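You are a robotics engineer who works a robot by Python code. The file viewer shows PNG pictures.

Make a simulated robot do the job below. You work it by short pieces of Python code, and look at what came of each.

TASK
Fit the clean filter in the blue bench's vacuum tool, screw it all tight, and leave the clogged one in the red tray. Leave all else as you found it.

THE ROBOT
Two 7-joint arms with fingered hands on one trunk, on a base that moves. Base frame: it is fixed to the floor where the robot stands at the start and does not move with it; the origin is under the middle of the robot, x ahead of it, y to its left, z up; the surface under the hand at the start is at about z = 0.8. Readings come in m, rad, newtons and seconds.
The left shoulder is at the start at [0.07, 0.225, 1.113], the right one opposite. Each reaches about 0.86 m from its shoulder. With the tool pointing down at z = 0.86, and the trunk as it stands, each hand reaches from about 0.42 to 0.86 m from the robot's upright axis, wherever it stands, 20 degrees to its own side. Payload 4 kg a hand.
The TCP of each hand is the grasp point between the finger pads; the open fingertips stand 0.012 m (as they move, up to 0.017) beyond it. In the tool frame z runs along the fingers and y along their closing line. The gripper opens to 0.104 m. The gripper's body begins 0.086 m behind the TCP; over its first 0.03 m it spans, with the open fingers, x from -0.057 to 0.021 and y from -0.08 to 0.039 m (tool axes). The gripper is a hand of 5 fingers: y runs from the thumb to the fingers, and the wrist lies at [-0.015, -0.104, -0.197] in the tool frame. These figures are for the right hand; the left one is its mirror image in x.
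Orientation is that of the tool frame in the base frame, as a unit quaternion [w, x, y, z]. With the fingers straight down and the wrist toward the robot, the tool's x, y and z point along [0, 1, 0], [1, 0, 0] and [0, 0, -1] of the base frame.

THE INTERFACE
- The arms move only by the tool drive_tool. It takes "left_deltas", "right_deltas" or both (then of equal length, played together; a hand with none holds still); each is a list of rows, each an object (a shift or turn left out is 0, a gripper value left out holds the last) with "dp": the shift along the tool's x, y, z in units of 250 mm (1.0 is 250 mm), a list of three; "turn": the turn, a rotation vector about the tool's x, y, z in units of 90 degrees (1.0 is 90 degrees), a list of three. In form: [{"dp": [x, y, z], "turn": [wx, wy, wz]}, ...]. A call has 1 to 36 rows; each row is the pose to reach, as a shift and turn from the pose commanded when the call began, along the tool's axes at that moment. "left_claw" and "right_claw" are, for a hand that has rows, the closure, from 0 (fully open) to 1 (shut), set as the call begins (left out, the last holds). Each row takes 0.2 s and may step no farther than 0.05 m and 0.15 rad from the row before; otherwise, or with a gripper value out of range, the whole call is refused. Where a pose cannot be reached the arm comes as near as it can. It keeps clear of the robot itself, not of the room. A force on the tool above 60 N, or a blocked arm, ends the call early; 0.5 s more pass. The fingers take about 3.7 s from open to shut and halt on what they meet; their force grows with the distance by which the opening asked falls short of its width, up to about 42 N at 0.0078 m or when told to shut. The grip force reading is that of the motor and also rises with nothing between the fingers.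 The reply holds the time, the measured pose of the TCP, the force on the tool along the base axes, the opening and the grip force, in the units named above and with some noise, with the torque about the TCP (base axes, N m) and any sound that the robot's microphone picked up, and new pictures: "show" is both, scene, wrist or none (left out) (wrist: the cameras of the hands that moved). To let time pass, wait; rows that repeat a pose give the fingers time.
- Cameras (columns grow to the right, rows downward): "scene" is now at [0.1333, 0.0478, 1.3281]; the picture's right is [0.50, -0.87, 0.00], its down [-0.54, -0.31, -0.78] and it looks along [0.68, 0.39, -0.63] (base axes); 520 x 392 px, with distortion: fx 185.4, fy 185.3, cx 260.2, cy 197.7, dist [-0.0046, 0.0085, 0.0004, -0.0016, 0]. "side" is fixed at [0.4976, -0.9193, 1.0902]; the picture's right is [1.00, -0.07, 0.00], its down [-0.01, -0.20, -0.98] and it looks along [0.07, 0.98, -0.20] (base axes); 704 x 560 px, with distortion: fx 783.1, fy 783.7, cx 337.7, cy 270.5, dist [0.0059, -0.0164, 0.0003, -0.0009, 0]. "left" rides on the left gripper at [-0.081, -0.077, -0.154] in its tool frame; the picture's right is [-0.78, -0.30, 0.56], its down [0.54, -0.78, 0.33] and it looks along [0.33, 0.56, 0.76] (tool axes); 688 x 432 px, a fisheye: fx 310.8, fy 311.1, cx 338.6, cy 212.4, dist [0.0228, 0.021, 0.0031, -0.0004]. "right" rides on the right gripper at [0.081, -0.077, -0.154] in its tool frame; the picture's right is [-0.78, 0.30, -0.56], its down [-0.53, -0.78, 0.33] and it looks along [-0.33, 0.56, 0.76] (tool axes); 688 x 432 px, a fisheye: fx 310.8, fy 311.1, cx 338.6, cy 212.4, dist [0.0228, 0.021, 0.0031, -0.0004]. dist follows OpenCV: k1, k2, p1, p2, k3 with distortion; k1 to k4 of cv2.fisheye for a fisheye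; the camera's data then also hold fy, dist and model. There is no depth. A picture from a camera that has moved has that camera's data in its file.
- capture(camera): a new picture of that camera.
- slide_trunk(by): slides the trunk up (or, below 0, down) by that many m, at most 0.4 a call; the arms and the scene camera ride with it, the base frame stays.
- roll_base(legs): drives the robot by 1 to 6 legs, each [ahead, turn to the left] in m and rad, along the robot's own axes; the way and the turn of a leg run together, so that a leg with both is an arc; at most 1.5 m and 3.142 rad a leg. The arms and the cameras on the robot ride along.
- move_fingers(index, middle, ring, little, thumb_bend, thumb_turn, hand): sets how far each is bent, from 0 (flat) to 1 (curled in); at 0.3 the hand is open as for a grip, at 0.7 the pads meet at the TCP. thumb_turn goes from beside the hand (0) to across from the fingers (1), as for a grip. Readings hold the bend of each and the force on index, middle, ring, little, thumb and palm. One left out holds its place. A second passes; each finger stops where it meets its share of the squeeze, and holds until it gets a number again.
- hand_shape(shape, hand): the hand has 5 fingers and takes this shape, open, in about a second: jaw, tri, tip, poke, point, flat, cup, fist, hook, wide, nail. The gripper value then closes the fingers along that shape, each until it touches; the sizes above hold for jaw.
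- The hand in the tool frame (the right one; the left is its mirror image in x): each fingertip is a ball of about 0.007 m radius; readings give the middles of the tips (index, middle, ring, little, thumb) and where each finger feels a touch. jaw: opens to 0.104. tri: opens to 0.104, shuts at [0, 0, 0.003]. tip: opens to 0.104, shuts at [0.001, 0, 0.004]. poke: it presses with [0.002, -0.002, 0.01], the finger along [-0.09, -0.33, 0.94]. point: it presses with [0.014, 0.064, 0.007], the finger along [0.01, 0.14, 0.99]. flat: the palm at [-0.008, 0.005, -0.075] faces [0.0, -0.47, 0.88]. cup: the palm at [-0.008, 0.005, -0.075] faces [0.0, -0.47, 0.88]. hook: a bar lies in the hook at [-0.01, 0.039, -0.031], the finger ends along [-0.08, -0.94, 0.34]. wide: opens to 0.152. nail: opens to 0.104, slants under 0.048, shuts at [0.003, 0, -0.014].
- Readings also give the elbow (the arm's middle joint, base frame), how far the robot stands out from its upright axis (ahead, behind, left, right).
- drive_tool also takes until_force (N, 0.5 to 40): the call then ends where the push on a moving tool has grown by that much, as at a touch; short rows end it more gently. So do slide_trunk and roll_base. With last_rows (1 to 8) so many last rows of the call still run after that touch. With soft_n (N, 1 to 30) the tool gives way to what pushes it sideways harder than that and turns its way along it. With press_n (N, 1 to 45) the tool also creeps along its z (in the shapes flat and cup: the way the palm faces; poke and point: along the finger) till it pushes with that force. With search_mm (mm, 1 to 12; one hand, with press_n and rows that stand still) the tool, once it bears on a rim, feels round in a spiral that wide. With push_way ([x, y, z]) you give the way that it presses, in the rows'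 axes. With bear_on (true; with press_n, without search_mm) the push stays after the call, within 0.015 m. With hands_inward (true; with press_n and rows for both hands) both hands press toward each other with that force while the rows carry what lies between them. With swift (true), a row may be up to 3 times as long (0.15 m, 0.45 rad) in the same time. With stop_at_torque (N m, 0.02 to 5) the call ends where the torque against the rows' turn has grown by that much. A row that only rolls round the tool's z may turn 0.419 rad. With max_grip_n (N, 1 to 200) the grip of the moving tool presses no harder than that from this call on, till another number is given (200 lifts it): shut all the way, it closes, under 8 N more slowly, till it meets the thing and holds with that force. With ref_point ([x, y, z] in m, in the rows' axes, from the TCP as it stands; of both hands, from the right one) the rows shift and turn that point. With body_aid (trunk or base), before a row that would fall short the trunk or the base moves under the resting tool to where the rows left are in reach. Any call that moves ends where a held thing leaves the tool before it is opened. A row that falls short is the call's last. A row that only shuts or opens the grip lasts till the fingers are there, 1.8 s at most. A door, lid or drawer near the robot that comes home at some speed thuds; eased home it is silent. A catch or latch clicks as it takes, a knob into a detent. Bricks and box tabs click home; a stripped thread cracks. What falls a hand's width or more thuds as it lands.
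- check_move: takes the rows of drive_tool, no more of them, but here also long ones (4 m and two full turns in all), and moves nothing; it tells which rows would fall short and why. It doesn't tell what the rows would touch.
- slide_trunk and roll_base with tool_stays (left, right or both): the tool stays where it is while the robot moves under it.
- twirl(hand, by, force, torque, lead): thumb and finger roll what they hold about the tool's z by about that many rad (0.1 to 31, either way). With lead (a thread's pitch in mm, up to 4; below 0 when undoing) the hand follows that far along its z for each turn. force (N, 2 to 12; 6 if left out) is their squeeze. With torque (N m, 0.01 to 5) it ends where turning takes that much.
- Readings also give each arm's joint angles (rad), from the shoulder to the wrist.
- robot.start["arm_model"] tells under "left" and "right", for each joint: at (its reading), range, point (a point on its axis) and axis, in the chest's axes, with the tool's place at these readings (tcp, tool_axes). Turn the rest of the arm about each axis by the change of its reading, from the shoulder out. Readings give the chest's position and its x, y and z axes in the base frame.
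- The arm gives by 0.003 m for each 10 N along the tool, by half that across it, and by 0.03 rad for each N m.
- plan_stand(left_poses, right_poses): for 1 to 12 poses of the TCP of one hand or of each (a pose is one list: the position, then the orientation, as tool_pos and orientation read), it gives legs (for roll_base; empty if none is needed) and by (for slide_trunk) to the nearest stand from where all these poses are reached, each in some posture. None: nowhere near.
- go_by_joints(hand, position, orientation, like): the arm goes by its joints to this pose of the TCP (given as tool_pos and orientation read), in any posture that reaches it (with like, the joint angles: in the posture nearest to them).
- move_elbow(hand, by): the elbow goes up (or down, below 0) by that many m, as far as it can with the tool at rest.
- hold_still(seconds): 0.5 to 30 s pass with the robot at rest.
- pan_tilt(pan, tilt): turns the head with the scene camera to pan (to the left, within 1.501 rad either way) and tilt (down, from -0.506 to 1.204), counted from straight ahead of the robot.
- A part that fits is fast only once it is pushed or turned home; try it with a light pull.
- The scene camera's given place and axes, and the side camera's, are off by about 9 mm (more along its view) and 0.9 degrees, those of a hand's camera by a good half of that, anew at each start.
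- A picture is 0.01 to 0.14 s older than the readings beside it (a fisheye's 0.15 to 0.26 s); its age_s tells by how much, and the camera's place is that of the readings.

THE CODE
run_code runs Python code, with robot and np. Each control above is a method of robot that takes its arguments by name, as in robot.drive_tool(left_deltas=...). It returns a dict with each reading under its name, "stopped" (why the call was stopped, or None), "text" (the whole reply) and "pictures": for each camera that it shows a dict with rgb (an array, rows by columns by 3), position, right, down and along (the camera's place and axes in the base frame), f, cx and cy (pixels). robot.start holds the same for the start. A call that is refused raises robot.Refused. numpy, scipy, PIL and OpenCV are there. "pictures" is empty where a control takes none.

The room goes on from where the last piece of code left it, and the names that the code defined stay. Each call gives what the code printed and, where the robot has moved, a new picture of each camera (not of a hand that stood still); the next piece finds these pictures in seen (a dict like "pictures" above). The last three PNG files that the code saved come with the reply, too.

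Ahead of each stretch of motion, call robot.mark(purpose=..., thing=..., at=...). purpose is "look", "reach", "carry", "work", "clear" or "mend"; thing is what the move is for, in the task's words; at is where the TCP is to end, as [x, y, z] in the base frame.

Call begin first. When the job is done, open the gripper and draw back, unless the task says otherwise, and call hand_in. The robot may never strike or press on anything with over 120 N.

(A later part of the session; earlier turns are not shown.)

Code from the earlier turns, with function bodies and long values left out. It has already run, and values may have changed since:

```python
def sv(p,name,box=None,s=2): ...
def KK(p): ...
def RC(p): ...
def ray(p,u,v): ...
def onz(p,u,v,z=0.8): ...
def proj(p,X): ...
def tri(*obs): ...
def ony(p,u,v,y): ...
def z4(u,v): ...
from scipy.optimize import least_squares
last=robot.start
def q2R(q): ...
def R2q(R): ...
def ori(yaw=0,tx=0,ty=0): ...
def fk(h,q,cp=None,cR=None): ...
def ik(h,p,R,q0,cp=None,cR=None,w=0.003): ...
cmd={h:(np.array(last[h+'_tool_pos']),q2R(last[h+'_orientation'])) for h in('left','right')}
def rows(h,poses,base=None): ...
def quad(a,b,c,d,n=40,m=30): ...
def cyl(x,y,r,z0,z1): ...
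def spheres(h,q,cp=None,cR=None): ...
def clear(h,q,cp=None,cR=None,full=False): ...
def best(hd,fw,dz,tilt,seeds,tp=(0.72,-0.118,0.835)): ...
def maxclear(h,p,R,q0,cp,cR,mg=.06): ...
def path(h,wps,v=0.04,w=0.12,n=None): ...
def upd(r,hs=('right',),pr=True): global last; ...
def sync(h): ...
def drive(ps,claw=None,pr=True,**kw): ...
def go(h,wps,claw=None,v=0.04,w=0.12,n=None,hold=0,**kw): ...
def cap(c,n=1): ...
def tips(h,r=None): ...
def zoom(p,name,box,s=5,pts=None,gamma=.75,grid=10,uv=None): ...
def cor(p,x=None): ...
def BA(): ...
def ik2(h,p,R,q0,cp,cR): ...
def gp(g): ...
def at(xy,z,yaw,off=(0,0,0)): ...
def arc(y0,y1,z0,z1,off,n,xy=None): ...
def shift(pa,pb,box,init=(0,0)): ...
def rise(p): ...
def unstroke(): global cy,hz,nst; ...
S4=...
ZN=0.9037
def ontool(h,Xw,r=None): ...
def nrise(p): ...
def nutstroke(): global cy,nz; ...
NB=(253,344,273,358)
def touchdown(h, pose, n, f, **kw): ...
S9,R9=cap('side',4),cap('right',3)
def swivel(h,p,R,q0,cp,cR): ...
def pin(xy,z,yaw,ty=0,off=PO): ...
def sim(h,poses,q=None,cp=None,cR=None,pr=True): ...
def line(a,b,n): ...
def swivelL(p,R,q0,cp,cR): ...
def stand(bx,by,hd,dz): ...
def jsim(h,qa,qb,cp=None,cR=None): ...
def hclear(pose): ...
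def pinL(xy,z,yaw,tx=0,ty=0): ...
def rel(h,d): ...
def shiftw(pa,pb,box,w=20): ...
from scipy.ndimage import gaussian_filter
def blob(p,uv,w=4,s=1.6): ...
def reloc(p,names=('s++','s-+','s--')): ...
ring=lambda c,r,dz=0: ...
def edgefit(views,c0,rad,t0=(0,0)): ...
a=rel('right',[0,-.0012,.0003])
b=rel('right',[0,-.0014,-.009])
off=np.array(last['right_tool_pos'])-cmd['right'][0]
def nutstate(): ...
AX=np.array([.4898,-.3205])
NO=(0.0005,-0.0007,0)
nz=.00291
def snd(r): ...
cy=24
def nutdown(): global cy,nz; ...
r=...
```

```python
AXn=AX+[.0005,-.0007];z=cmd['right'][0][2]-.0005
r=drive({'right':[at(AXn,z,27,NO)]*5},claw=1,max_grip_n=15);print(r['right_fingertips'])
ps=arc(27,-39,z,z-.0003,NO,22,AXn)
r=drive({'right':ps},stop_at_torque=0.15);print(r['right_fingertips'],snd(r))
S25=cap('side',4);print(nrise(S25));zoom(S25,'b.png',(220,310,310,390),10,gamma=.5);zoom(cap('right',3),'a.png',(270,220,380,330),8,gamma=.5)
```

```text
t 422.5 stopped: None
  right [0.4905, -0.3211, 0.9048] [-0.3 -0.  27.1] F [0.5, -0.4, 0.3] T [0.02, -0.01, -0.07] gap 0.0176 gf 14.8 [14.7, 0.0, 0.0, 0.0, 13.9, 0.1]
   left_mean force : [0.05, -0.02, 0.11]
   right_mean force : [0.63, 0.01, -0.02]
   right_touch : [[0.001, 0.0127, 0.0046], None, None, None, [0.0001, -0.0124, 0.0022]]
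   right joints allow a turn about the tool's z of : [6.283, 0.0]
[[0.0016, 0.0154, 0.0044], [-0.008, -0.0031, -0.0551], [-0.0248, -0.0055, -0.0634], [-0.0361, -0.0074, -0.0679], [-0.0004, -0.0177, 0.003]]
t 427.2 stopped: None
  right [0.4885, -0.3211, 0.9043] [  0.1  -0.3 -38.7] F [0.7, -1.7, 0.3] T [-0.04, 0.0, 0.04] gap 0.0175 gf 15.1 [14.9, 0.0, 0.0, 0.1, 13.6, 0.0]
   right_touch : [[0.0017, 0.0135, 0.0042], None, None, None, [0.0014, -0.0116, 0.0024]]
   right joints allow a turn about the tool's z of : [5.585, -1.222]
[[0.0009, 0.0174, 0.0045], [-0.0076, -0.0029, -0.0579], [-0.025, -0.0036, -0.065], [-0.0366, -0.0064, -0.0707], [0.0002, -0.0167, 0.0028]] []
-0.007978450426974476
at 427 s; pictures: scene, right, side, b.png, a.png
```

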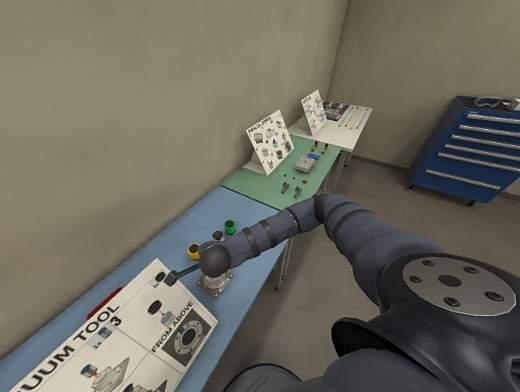

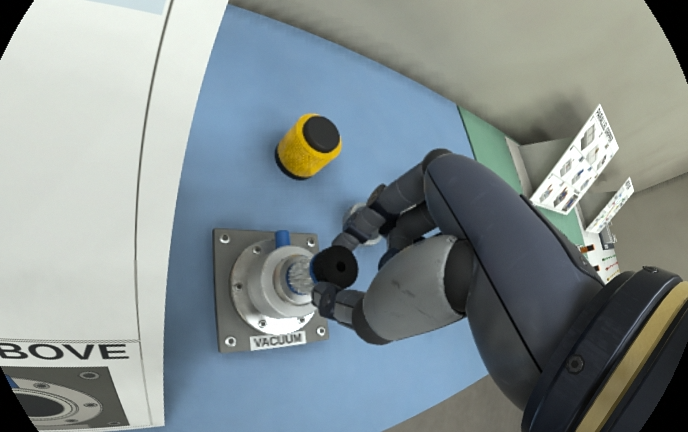

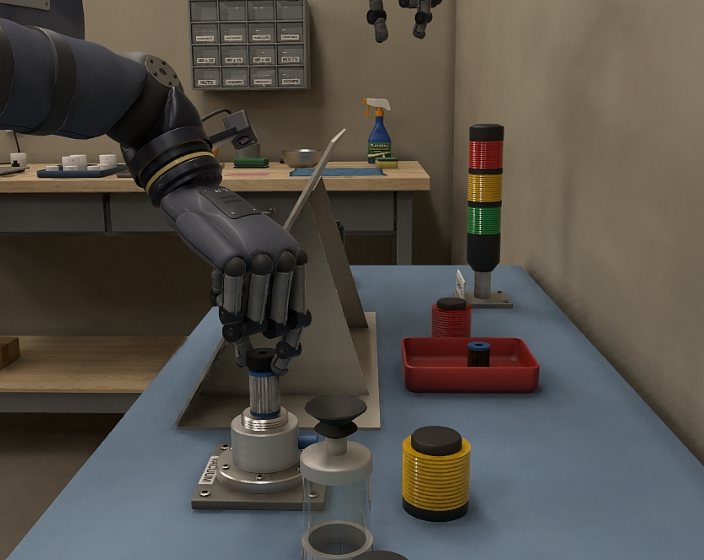

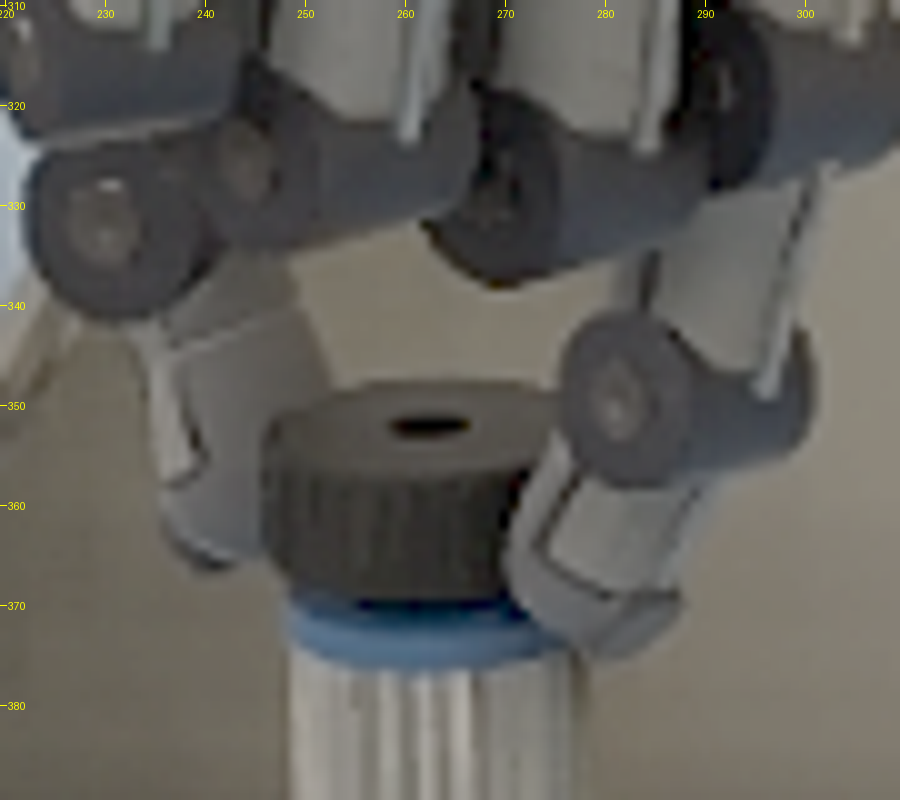

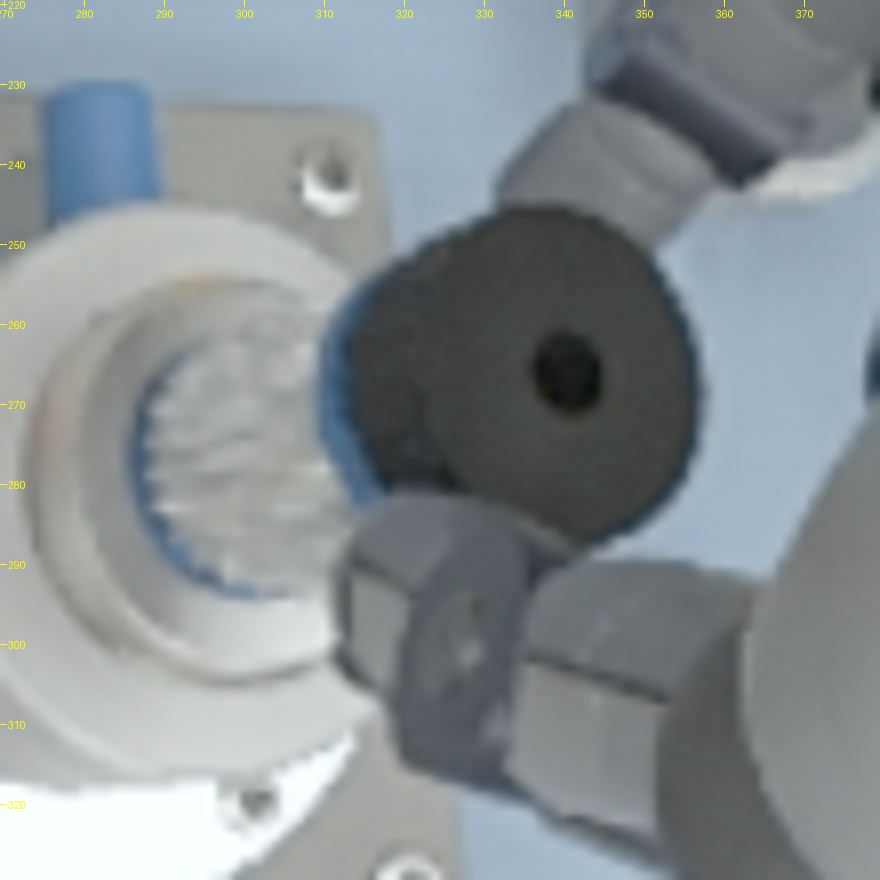

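```python
r=drive({'right':[cmd['right']]+arc(-39,27,z-.0003,z,NO,9,AXn)},claw=gp(.032),pr=False)
S26=cap('side',6);print(nrise(S26),ontool('right',np.r_[AXn,.9]))
r=drive({'right':[cmd['right']]},claw=1,max_grip_n=15);print(r['right_fingertips'])
ps=arc(27,-39,z,z-.0003,NO,22,AXn)
r=drive({'right':ps},stop_at_torque=0.15);print(r['right_fingertips'],snd(r))
S27=cap('side',6);print(nrise(S27));zoom(S26,'a.png',(220,320,310,425),9,gamma=.5);zoom(S27,'b.png',(220,320,310,425),9,gamma=.5)
```

```text
-2.782490678840795e-09 [0.0005 0.0001 0.0038]
t 431.8 stopped: None
  right [0.4897, -0.3223, 0.904] [-0.2  0.  27.1] F [1.6, -0.2, 0.4] T [-0.03, -0.03, -0.01] gap 0.0178 gf 14.9 [14.5, 0.0, 0.1, 0.1, 13.2, 0.1]
   left_mean force : [-0.11, 0.22, -0.11]
   right_mean force : [0.79, -0.05, 0.17]
   right_touch : [[0.0012, 0.0134, 0.0045], None, None, None, [0.0, -0.0137, 0.003]]
   right joints allow a turn about the tool's z of : [6.283, 0.0]
[[-0.0001, 0.0167, 0.0039], [-0.0078, -0.0035, -0.0544], [-0.0252, -0.0067, -0.0603], [-0.0361, -0.0075, -0.0663], [0.0006, -0.018, 0.0031]]
t 438.2 stopped: stopped in row 18 (right hand): the torque grew by the amount asked; the commanded pose is now the measured one
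  right [0.4893, -0.322, 0.9035] [ -0.2  -0.3 -25.7] F [1.5, 0.6, 1.3] T [0.03, -0.04, 0.18] gap 0.0182 gf 14.6 [15.7, 0.0, 0.0, 0.0, 14.1, 0.0]
   right_touch : [[0.0007, 0.012, 0.0031], None, None, None, [0.001, -0.0131, 0.0033]]
   right joints allow a turn about the tool's z of : [5.76, -1.047]
   stopped in row 18 (right hand) : the torque grew by the amount asked; the commanded pose is now the measured one
[[-0.0011, 0.016, 0.0045], [-0.0077, -0.0017, -0.0591], [-0.0253, -0.0039, -0.0653], [-0.0371, -0.0053, -0.07], [0.0012, -0.0178, 0.0034]] []
-0.14621380396224706
at 438 s; pictures: scene, right, side, a.png, b.png
```

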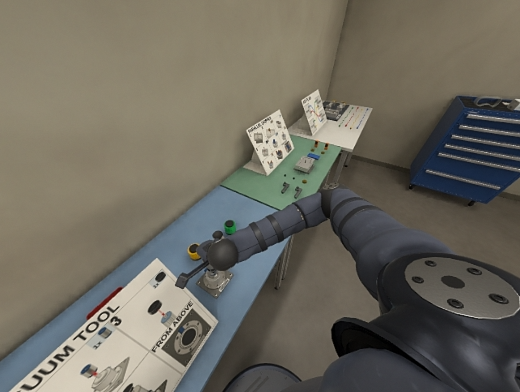

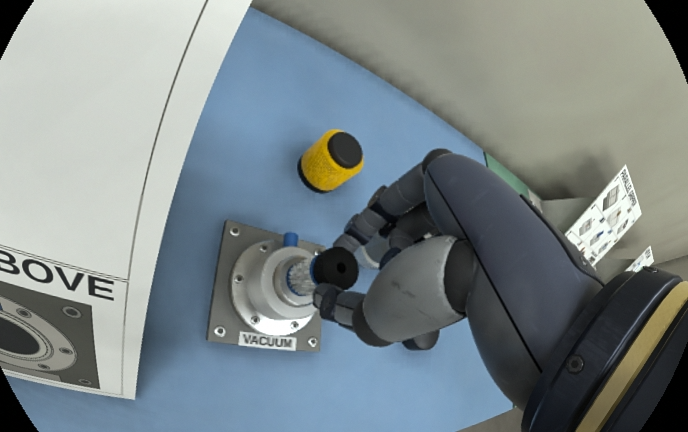

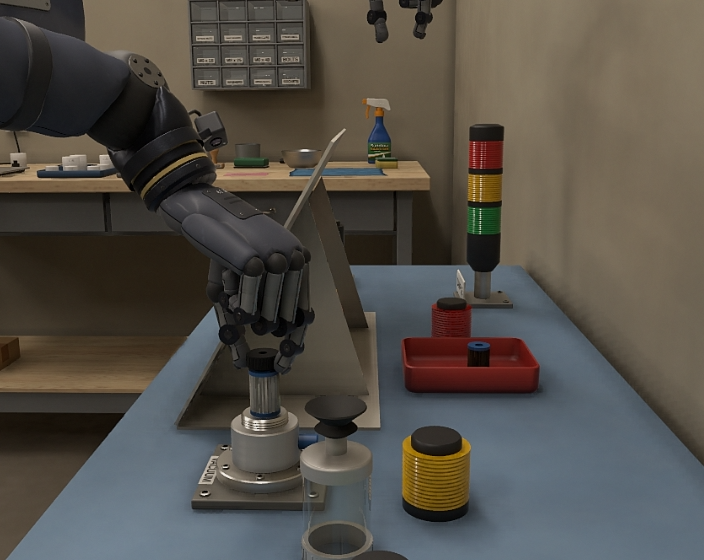

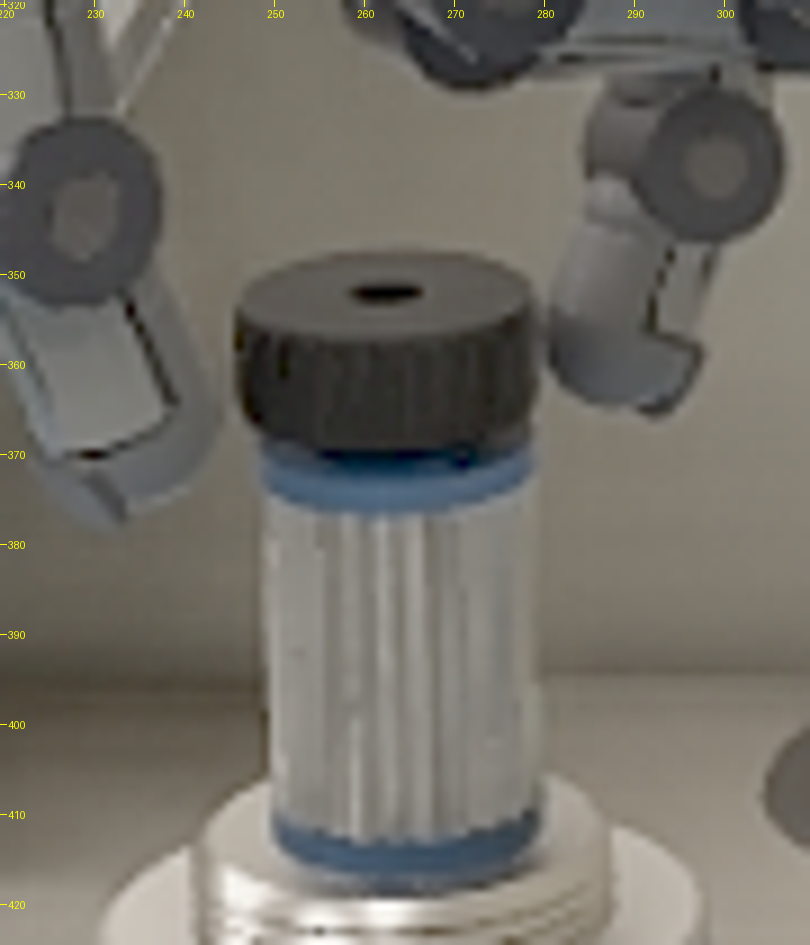

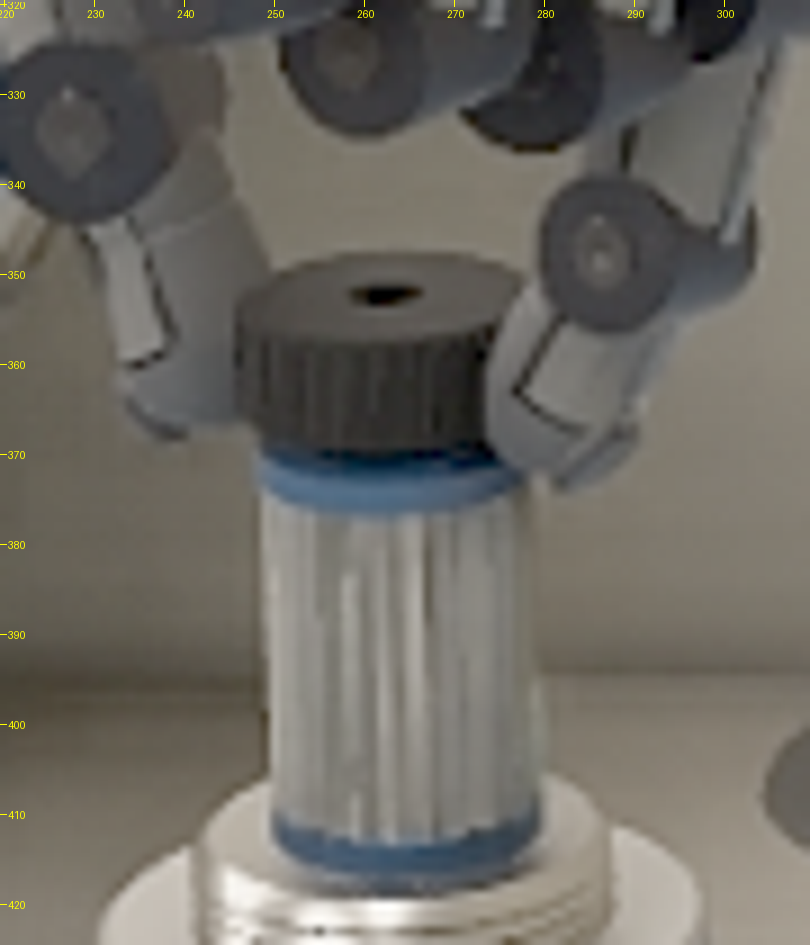

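```python
z=cmd['right'][0][2];c0=(cmd['right'][0]+cmd['right'][1].apply(NO))[:2]
ps=arc(-25.7,-34,z,z,NO,10,c0)
r=drive({'right':ps},stop_at_torque=0.10);print(r['right_fingertips'],snd(r))
S28=cap('side',6);print(nrise(S28));zoom(S28,'b.png',(220,320,310,425),9,gamma=.5)
```

```text
t 440.8 stopped: None
  right [0.4904, -0.3208, 0.9041] [  0.1   0.1 -33.8] F [1.8, -0.2, 0.0] T [0.03, -0.06, 0.2] gap 0.0179 gf 14.9 [17.4, 0.0, 0.0, 0.0, 15.5, 0.1]
   right_touch : [[-0.0002, 0.0121, 0.0037], None, None, None, [0.0003, -0.013, 0.0016]]
   right joints allow a turn about the tool's z of : [5.585, -1.047]
[[-0.0011, 0.016, 0.0045], [-0.0077, -0.0017, -0.0591], [-0.0253, -0.0039, -0.0653], [-0.0371, -0.0053, -0.07], [-0.0003, -0.0178, 0.0033]] []
-0.15024475156436048
at 441 s; pictures: scene, right, side, b.png
```

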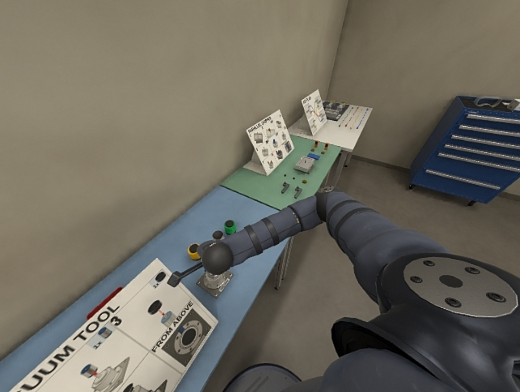

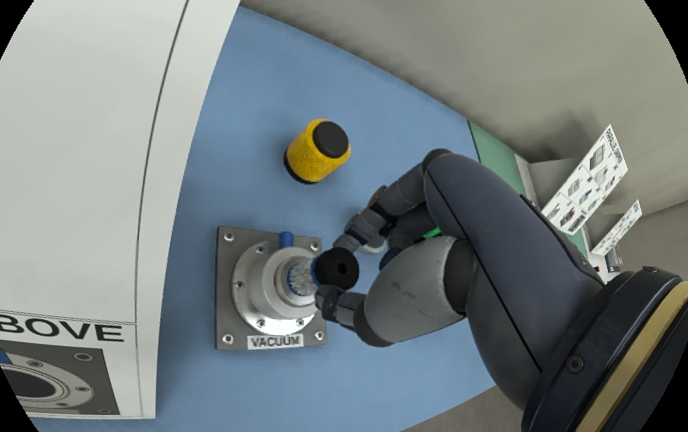

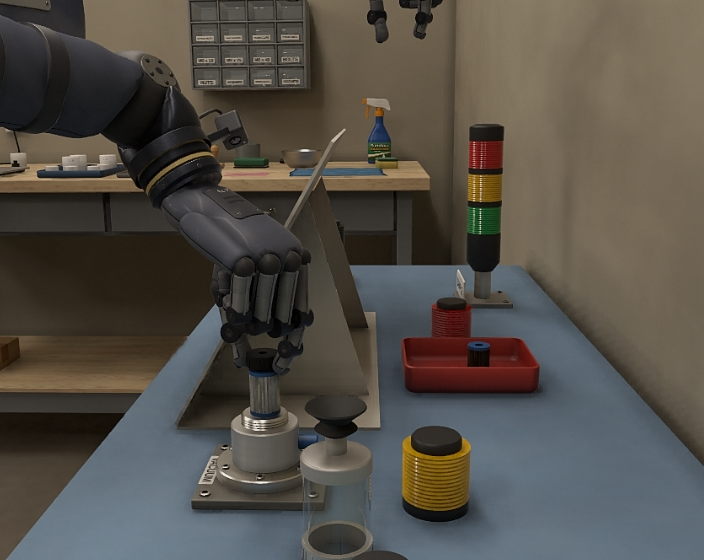

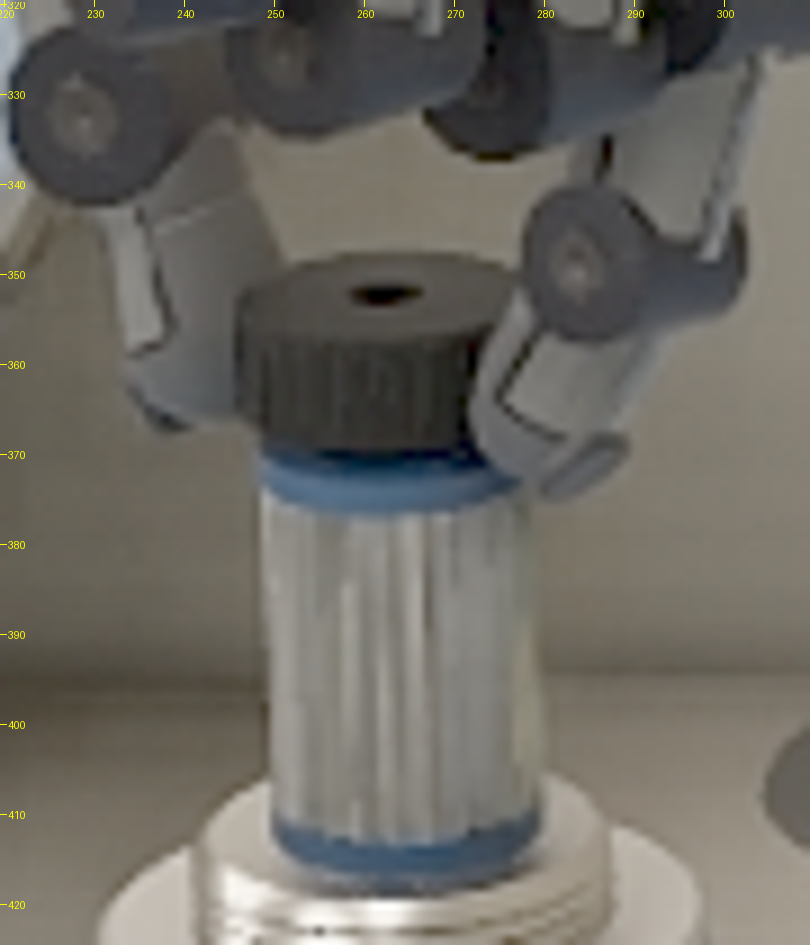

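```python
AXn=np.array([.4900,-.3212]);NO=(0.0008,-0.0005,0)
r=drive({'right':[cmd['right']]+arc(-34,18,z,z,NO,8,AXn)},claw=gp(.032));S29=cap('side',6);print(nrise(S29),ontool('right',np.r_[AXn,.9]))
r=drive({'right':[cmd['right']]},claw=1,max_grip_n=20);print(r['right_fingertips'])
if abs(r['right_fingertips'][0][0])<.004 and abs(r['right_fingertips'][4][0])<.004:
    r=drive({'right':arc(18,-36,z,z-.0002,NO,24,AXn)},stop_at_torque=0.31);print(r['right_fingertips'],snd(r))
S30=cap('side',6);print(nrise(S30));zoom(S29,'a.png',(220,320,310,425),9,gamma=.5);zoom(S30,'b.png',(220,320,310,425),9,gamma=.5)
```

```text
t 443.8 stopped: None
  right [0.4909, -0.3215, 0.904] [-0.2  0.  17.4] F [-0.2, -0.1, 0.1] T [-0.01, -0.01, 0.02] gap 0.0315 gf 0.0 [0.0, 0.0, 0.0, 0.1, 0.1, 0.0]
   right joints allow a turn about the tool's z of : [6.109, -0.175]
-0.008590826613248247 [ 0.0006 -0.0008  0.004 ]
t 445.1 stopped: None
  right [0.4908, -0.322, 0.9035] [-0.3  0.  17.2] F [0.2, -1.5, -0.1] T [0.01, -0.01, 0.01] gap 0.0221 gf 16.6 [12.7, 0.1, 0.1, 0.0, 13.1, 0.0]
   left_mean force : [0.14, 0.07, 0.04]
   right_mean force : [0.16, -0.52, 0.19]
   right_touch : [[0.0006, 0.0119, 0.0039], None, None, None, [0.0009, -0.0141, 0.0026]]
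   right joints allow a turn about the tool's z of : [6.109, -0.175]
[[0.0003, 0.0162, 0.0028], [-0.0085, -0.0037, -0.0523], [-0.0245, -0.007, -0.06], [-0.0367, -0.0081, -0.0662], [0.0, -0.0191, 0.0029]]
t 450.9 stopped: stopped in row 21 (right hand): the torque grew by the amount asked; the commanded pose is now the measured one
  right [0.4903, -0.3216, 0.904] [  0.2  -0.1 -25.9] F [-1.1, -0.3, 0.9] T [0.0, -0.01, 0.29] gap 0.0188 gf 20.3 [19.6, 0.1, 0.0, 0.0, 20.1, 0.0]
   right_touch : [[0.0, 0.0116, 0.0035], None, None, None, [0.0001, -0.0137, 0.0028]]
   right joints allow a turn about the tool's z of : [5.76, -1.047]
   stopped in row 21 (right hand) : the torque grew by the amount asked; the commanded pose is now the measured one
[[-0.0001, 0.0148, 0.0035], [-0.0084, -0.0017, -0.0581], [-0.0241, -0.0037, -0.0659], [-0.0365, -0.0062, -0.0707], [-0.0004, -0.0174, 0.0035]] []
-0.1787540368074433
at 451 s; pictures: scene, right, side, a.png, b.png
```

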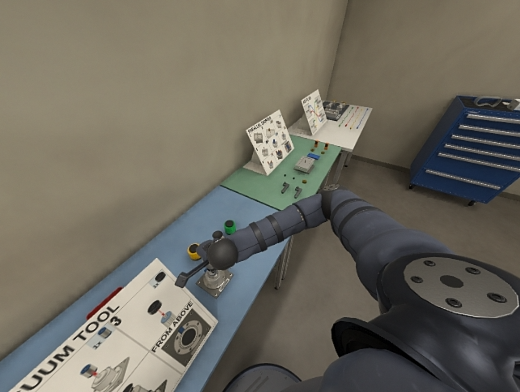

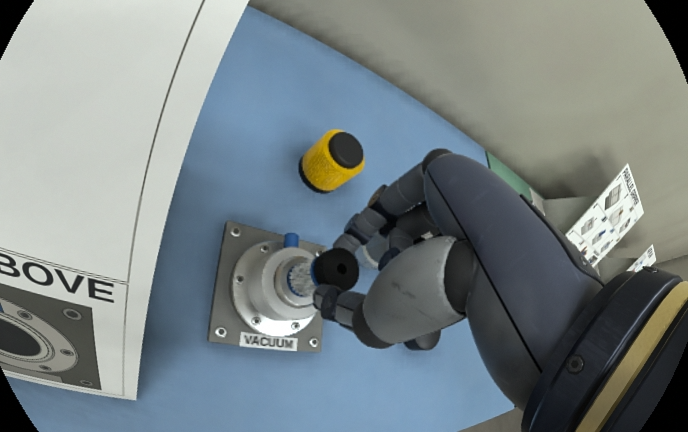

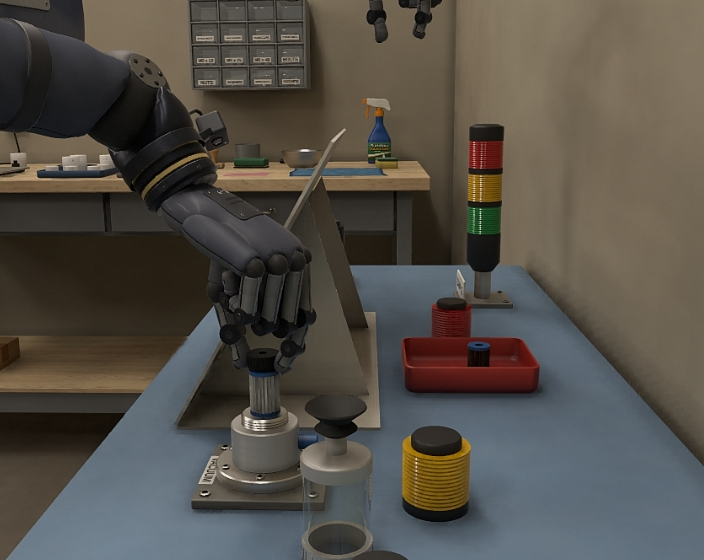

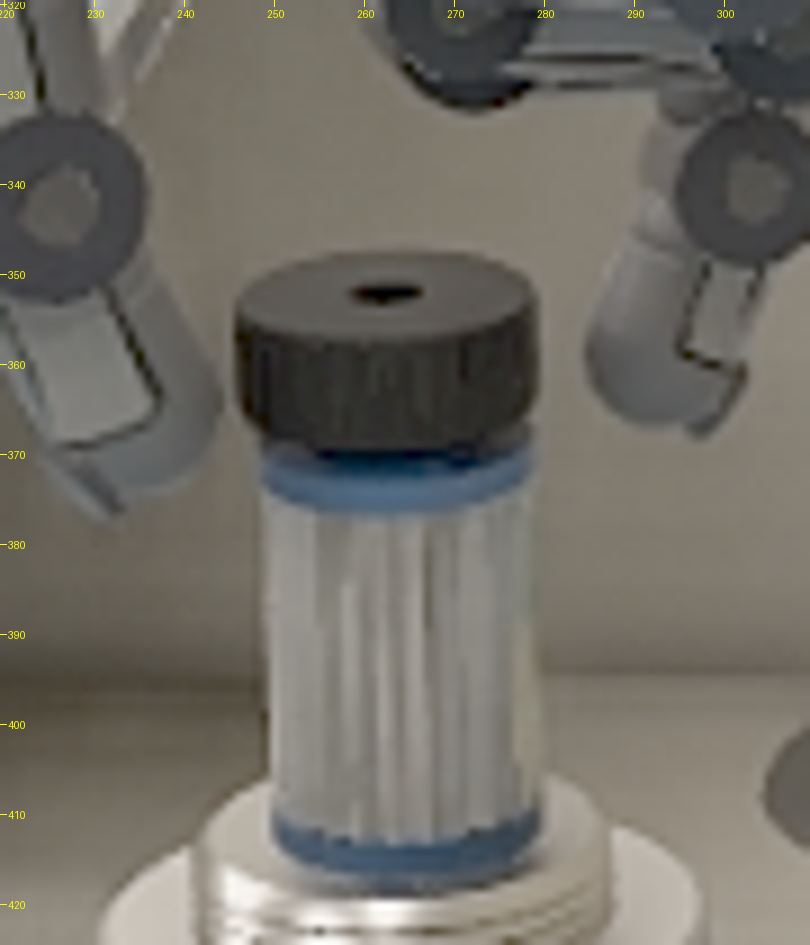

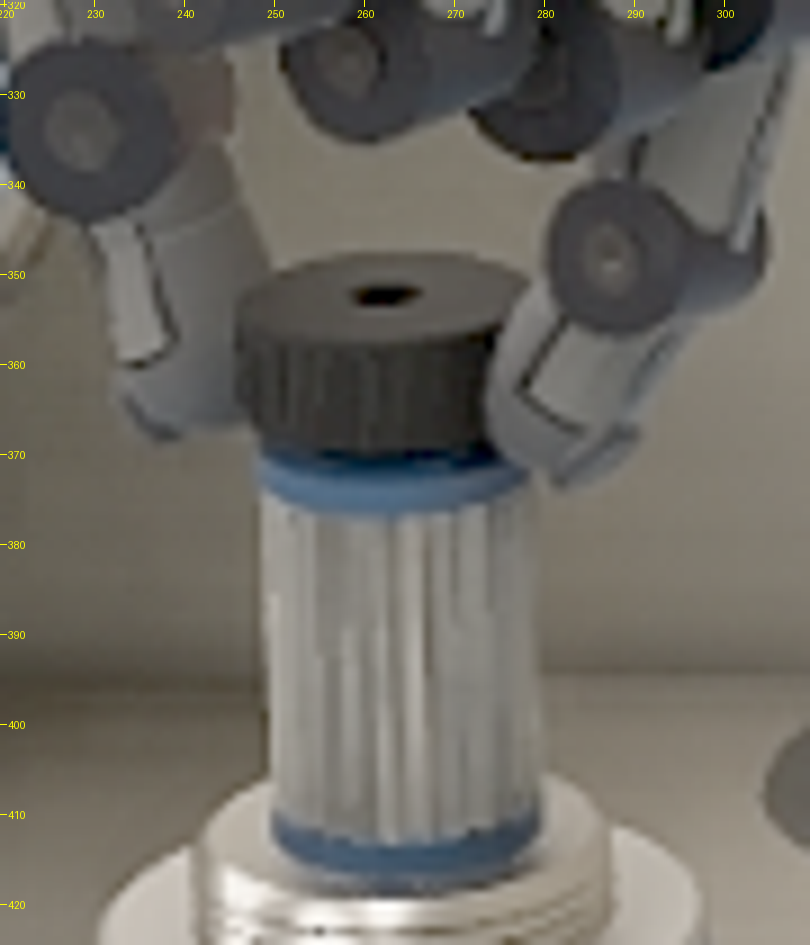

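```python
robot.mark(purpose='clear',thing="filter's knurled nut",at=list(at(AXn,.94,-20,NO)[0]))
drive({'right':[cmd['right']]},claw=gp(.036),pr=False)
HP=np.array([.5358,-.4378]);HO=(-.003,-.0005,0)
robot.mark(purpose='reach',thing="vacuum tool's housing",at=list(at(HP,.868,0,HO)[0]))
r=go('right',[at(AXn,.932,-22,NO),at((AXn+HP)/2,.95,-10,HO),at(HP,.935,0,HO)],claw=gp(.08),v=.025)
upd(robot.hand_shape(shape='jaw',hand='right'))
S31=cap('side',8);R31=cap('right',4)
def shift3(pa,pb,box,x0=(0,0)):
    from scipy.interpolate import RectBivariateSpline as RB_
    A=gaussian_filter(pa['rgb'].mean(2),.9);B=gaussian_filter(pb['rgb'].mean(2),.9);sp=RB_(np.arange(B.shape[0]),np.arange(B.shape[1]),B)
    v,u=np.mgrid[box[1]:box[3],box[0]:box[2]];t=A[v,u].ravel()
    return least_squares(lambda x:sp.ev(v.ravel()+x[1],u.ravel()+x[0])*x[2]+x[3]-t,[*x0,1,0]).x[:2]
for n,p in(('S26',S26),('S29',S29),('S31',S31)):print(n,shift3(S4,p,NB),shift3(S4,p,(256,349,269,355)),'ref',shift3(S4,p,(196,484,214,512)),shift3(S4,p,(400,422,472,470)))
ht=tri((cor(S31),335.5,406.2),(cor(R31),*proj(cor(R31),np.r_[HP,.906])[0]));print(ht)
zoom(cor(R31),'a.png',(220,180,420,380),4,np.r_[ring(np.r_[HP,.906],.02),ring(np.r_[HP,.872],.0233)]);zoom(cor(S31),'b.png',(220,330,420,560),4,np.r_[ring(np.r_[HP,.906],.02),ring(np.r_[HP,.872],.0233)])
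```

```text
t 454.8 stopped: None
  right [0.535, -0.4356, 0.9341] [ 0.2  0.1 -0.8] F [-0.5, 0.3, -0.2] T [0.03, -0.01, -0.01] gap 0.0791 gf 0.0 [0.0, 0.1, 0.1, 0.0, 0.0, 0.0]
   right joints allow a turn about the tool's z of : [5.934, -0.175]
t 455.7 stopped: None
  right [0.5351, -0.4354, 0.9339] [-0.   0.2 -0.8] F [-0.3, 0.6, -0.4] T [-0.03, 0.02, -0.02] gap 0.1005 gf 0.0 [0.0, 0.0, 0.0, 0.0, 0.0, 0.0]
S26 [0.0673 0.0303] [0.0174 0.0648] ref [ 0.0294 -0.0244] [ 0.0251 -0.031 ]
S29 [0.0416 0.0743] [0.0737 0.1276] ref [ 0.0476 -0.0338] [ 0.0252 -0.0272]
S31 [3.4045 0.2653] [-0.0674  0.0118] ref [ 0.04   -0.0539] [-0.0323  0.0616]
(array([ 0.5376, -0.4387,  0.9042]), [0.0009, 0.0009])
at 456 s; pictures: scene, right, side, a.png, b.png
```

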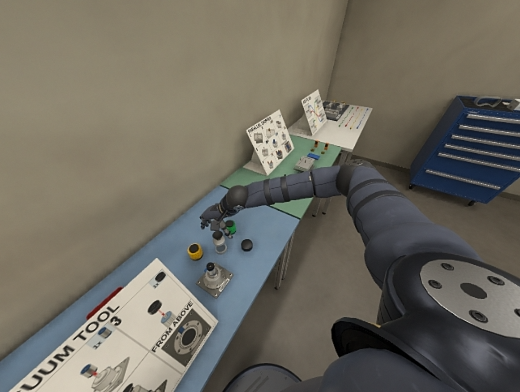

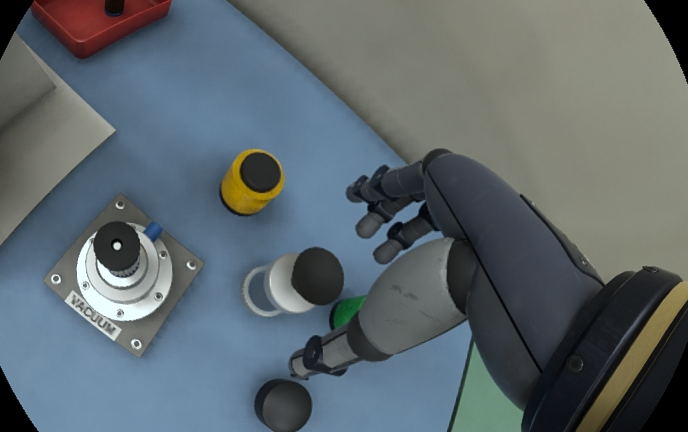

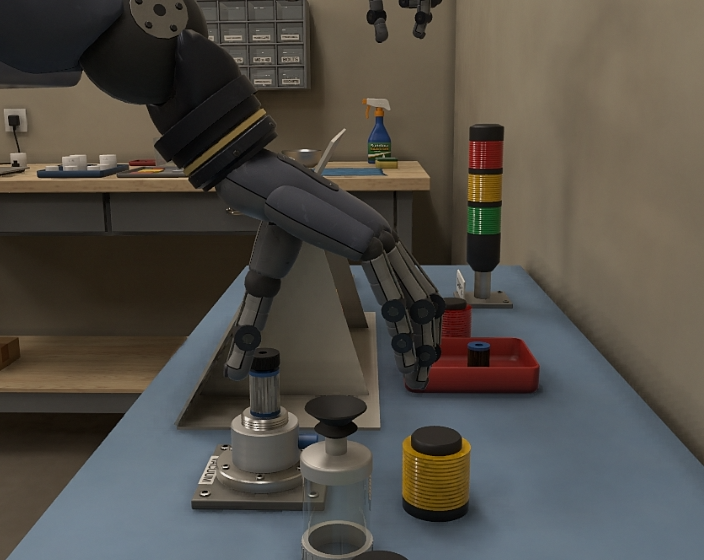

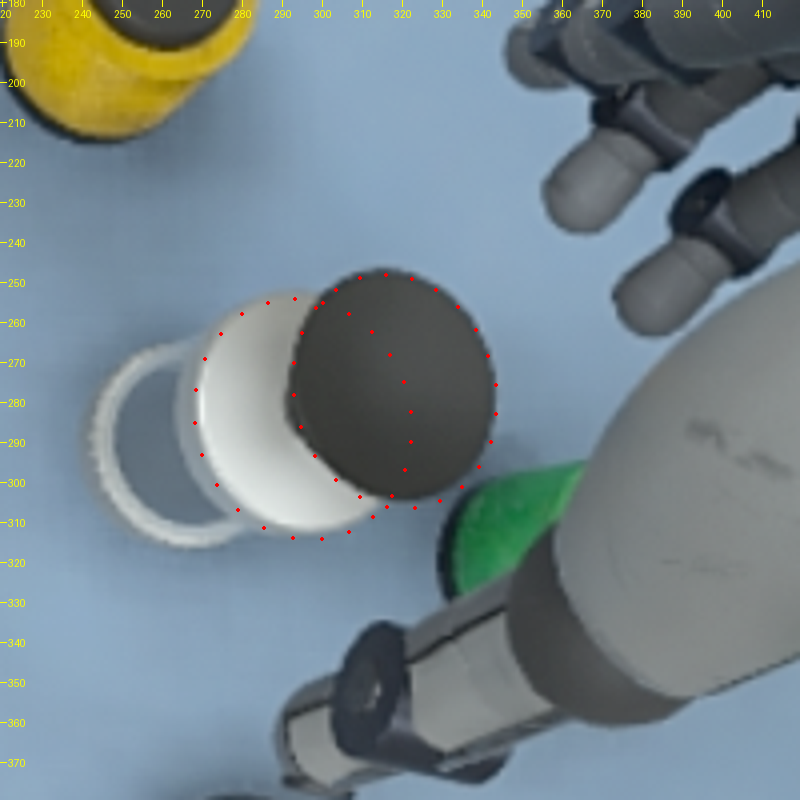

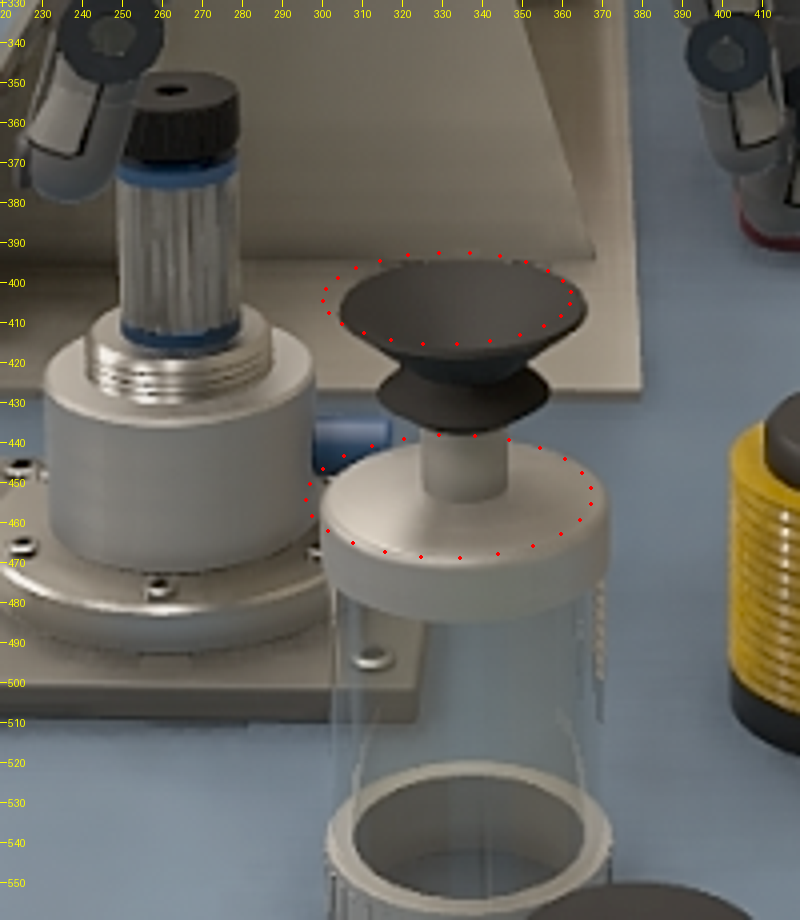

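```python
ht=tri((cor(S31),335.5,406.2),(cor(R31),317.5,275.3));print(ht);HP=ht[0][:2]
sync('right')
r=go('right',[at(HP,.90,0,HO),at(HP,.867,0,HO)],claw=gp(.060),n=10);print(ontool('right',ht[0]),r['right_fingertips'],r['right_joint angles'])
zoom(cor(cap('right',2)),'a.png',(240,170,440,370),4);zoom(cor(cap('side',2)),'b.png',(230,360,430,560),4,tips('right'))
```

```text
(array([ 0.5379, -0.4372,  0.9037]), [0.0006, 0.0006])
t 458.1 stopped: None
  right [0.5382, -0.4342, 0.8675] [0.1 0.1 0.2] F [-0.3, 0.3, 0.0] T [-0.04, -0.01, -0.02] gap 0.0606 gf 0.0 [0.0, 0.0, 0.0, 0.0, 0.0, 0.0]
   right joints allow a turn about the tool's z of : [2.967, -0.175]
[-0.0029 -0.0004 -0.0362] [[0.0054, 0.0375, 0.0049], [-0.0111, 0.037, 0.0032], [-0.0284, 0.0368, 0.0004], [-0.0413, 0.0388, -0.0119], [-0.0002, -0.0378, 0.0022]] [1.145, 0.775, -1.684, 1.541, -2.239, 0.569, -2.581]
at 458 s; pictures: scene, right, side, a.png, b.png
```

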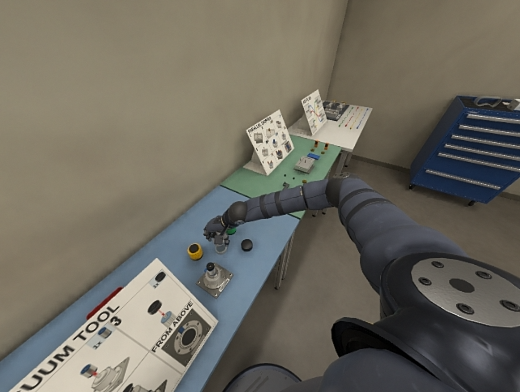

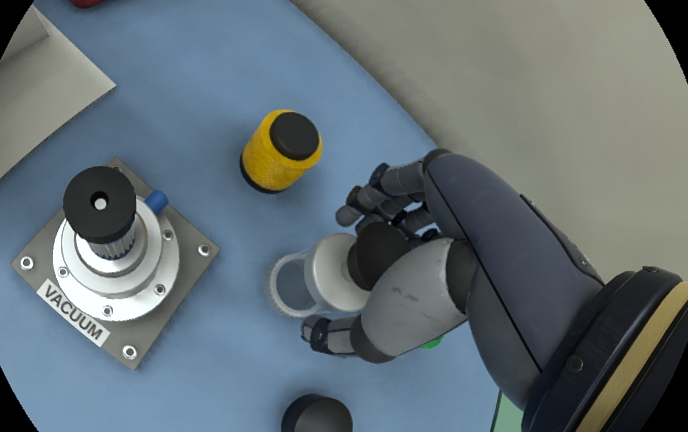

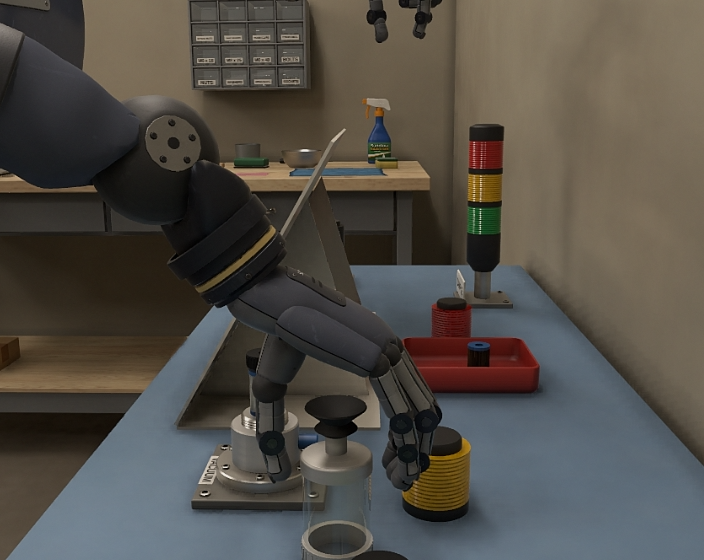

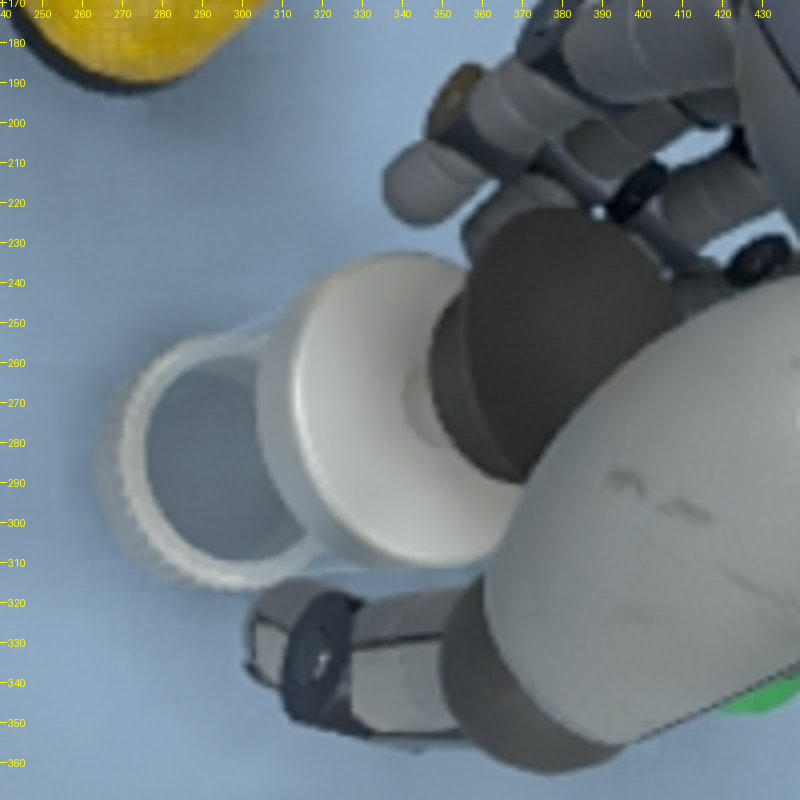

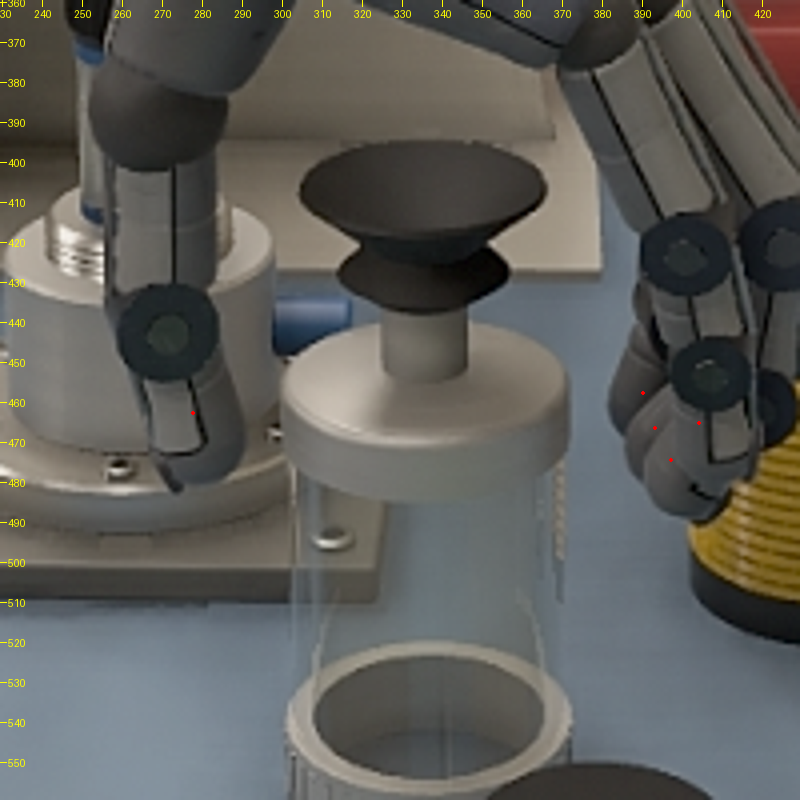

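```python
r=drive({'right':[cmd['right']]},claw=1,max_grip_n=14);print(r['right_fingertips'])
AXh=np.array([.4898,-.3207])
if r['right_finger forces'][4]>6:
    robot.mark(purpose='carry',thing="vacuum tool's housing",at=list(at(AXh,.922,25,HO)[0]))
    wp=[at(HP,.93,0,HO),at(HP+[-.008,.02],.985,5,HO),at(AXh+[.004,-.012],1.0,22,HO),at(AXh,.985,25,HO)]
    ps=path('right',wp,v=.024);print(robot.check_move(right_deltas=rows('right',ps))['text'])
    r=drive({'right':ps});print(r['right_joint angles'])
S32=cap('side',8);R32=cap('right',4)
print('nut',shift3(S4,S32,(256,349,269,355)),shift3(S4,S32,(196,484,214,512)))
zoom(cor(R32),'a.png',(220,200,420,360),5);zoom(cor(S32),'b.png',(200,195,330,440),4)
```

```text
t 459.8 stopped: None
  right [0.5383, -0.4343, 0.8676] [0.1 0.1 0.2] F [0.1, -0.5, 0.3] T [-0.02, 0.03, -0.03] gap 0.0382 gf 14.2 [8.1, 4.3, 0.1, 0.1, 13.0, 0.1]
   left_mean force : [-0.07, -0.08, -0.13]
   right_mean force : [-0.17, 0.04, -0.05]
   right_touch : [[0.0052, 0.0222, 0.0029], [-0.0104, 0.0217, 0.0022], None, None, [-0.0005, -0.0229, 0.003]]
   right joints allow a turn about the tool's z of : [2.967, -0.175]
[[0.0056, 0.0248, 0.0042], [-0.0122, 0.0263, 0.004], [-0.0268, 0.0205, 0.0], [-0.0429, 0.0222, -0.0123], [-0.0002, -0.0277, 0.0031]]
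every row is in reach
right fingertips at the last pose, as now bent (base frame): [[0.509, -0.302, 0.981], [0.518, -0.316, 0.981], [0.519, -0.334, 0.985], [0.528, -0.347, 0.997], [0.464, -0.33, 0.982]]
t 463.0 stopped: None
  right [0.4886, -0.3156, 0.9862] [ 0.3 -0.2 24.9] F [-0.3, 0.4, -0.9] T [0.01, 0.02, -0.02] gap 0.0381 gf 13.3 [8.0, 4.3, 0.1, 0.0, 12.8, 0.0]
   right_touch : [[0.0044, 0.0207, 0.0014], [-0.0096, 0.0223, 0.0011], None, None, [0.0, -0.0227, 0.0027]]
   right joints allow a turn about the tool's z of : [6.109, 0.0]
[1.353, 0.874, -1.691, 2.005, -1.998, 0.74, -2.848]
nut [-0.1707 -0.2834] [ 0.0403 -0.0266]
at 463 s; pictures: scene, right, side, a.png, b.png
```

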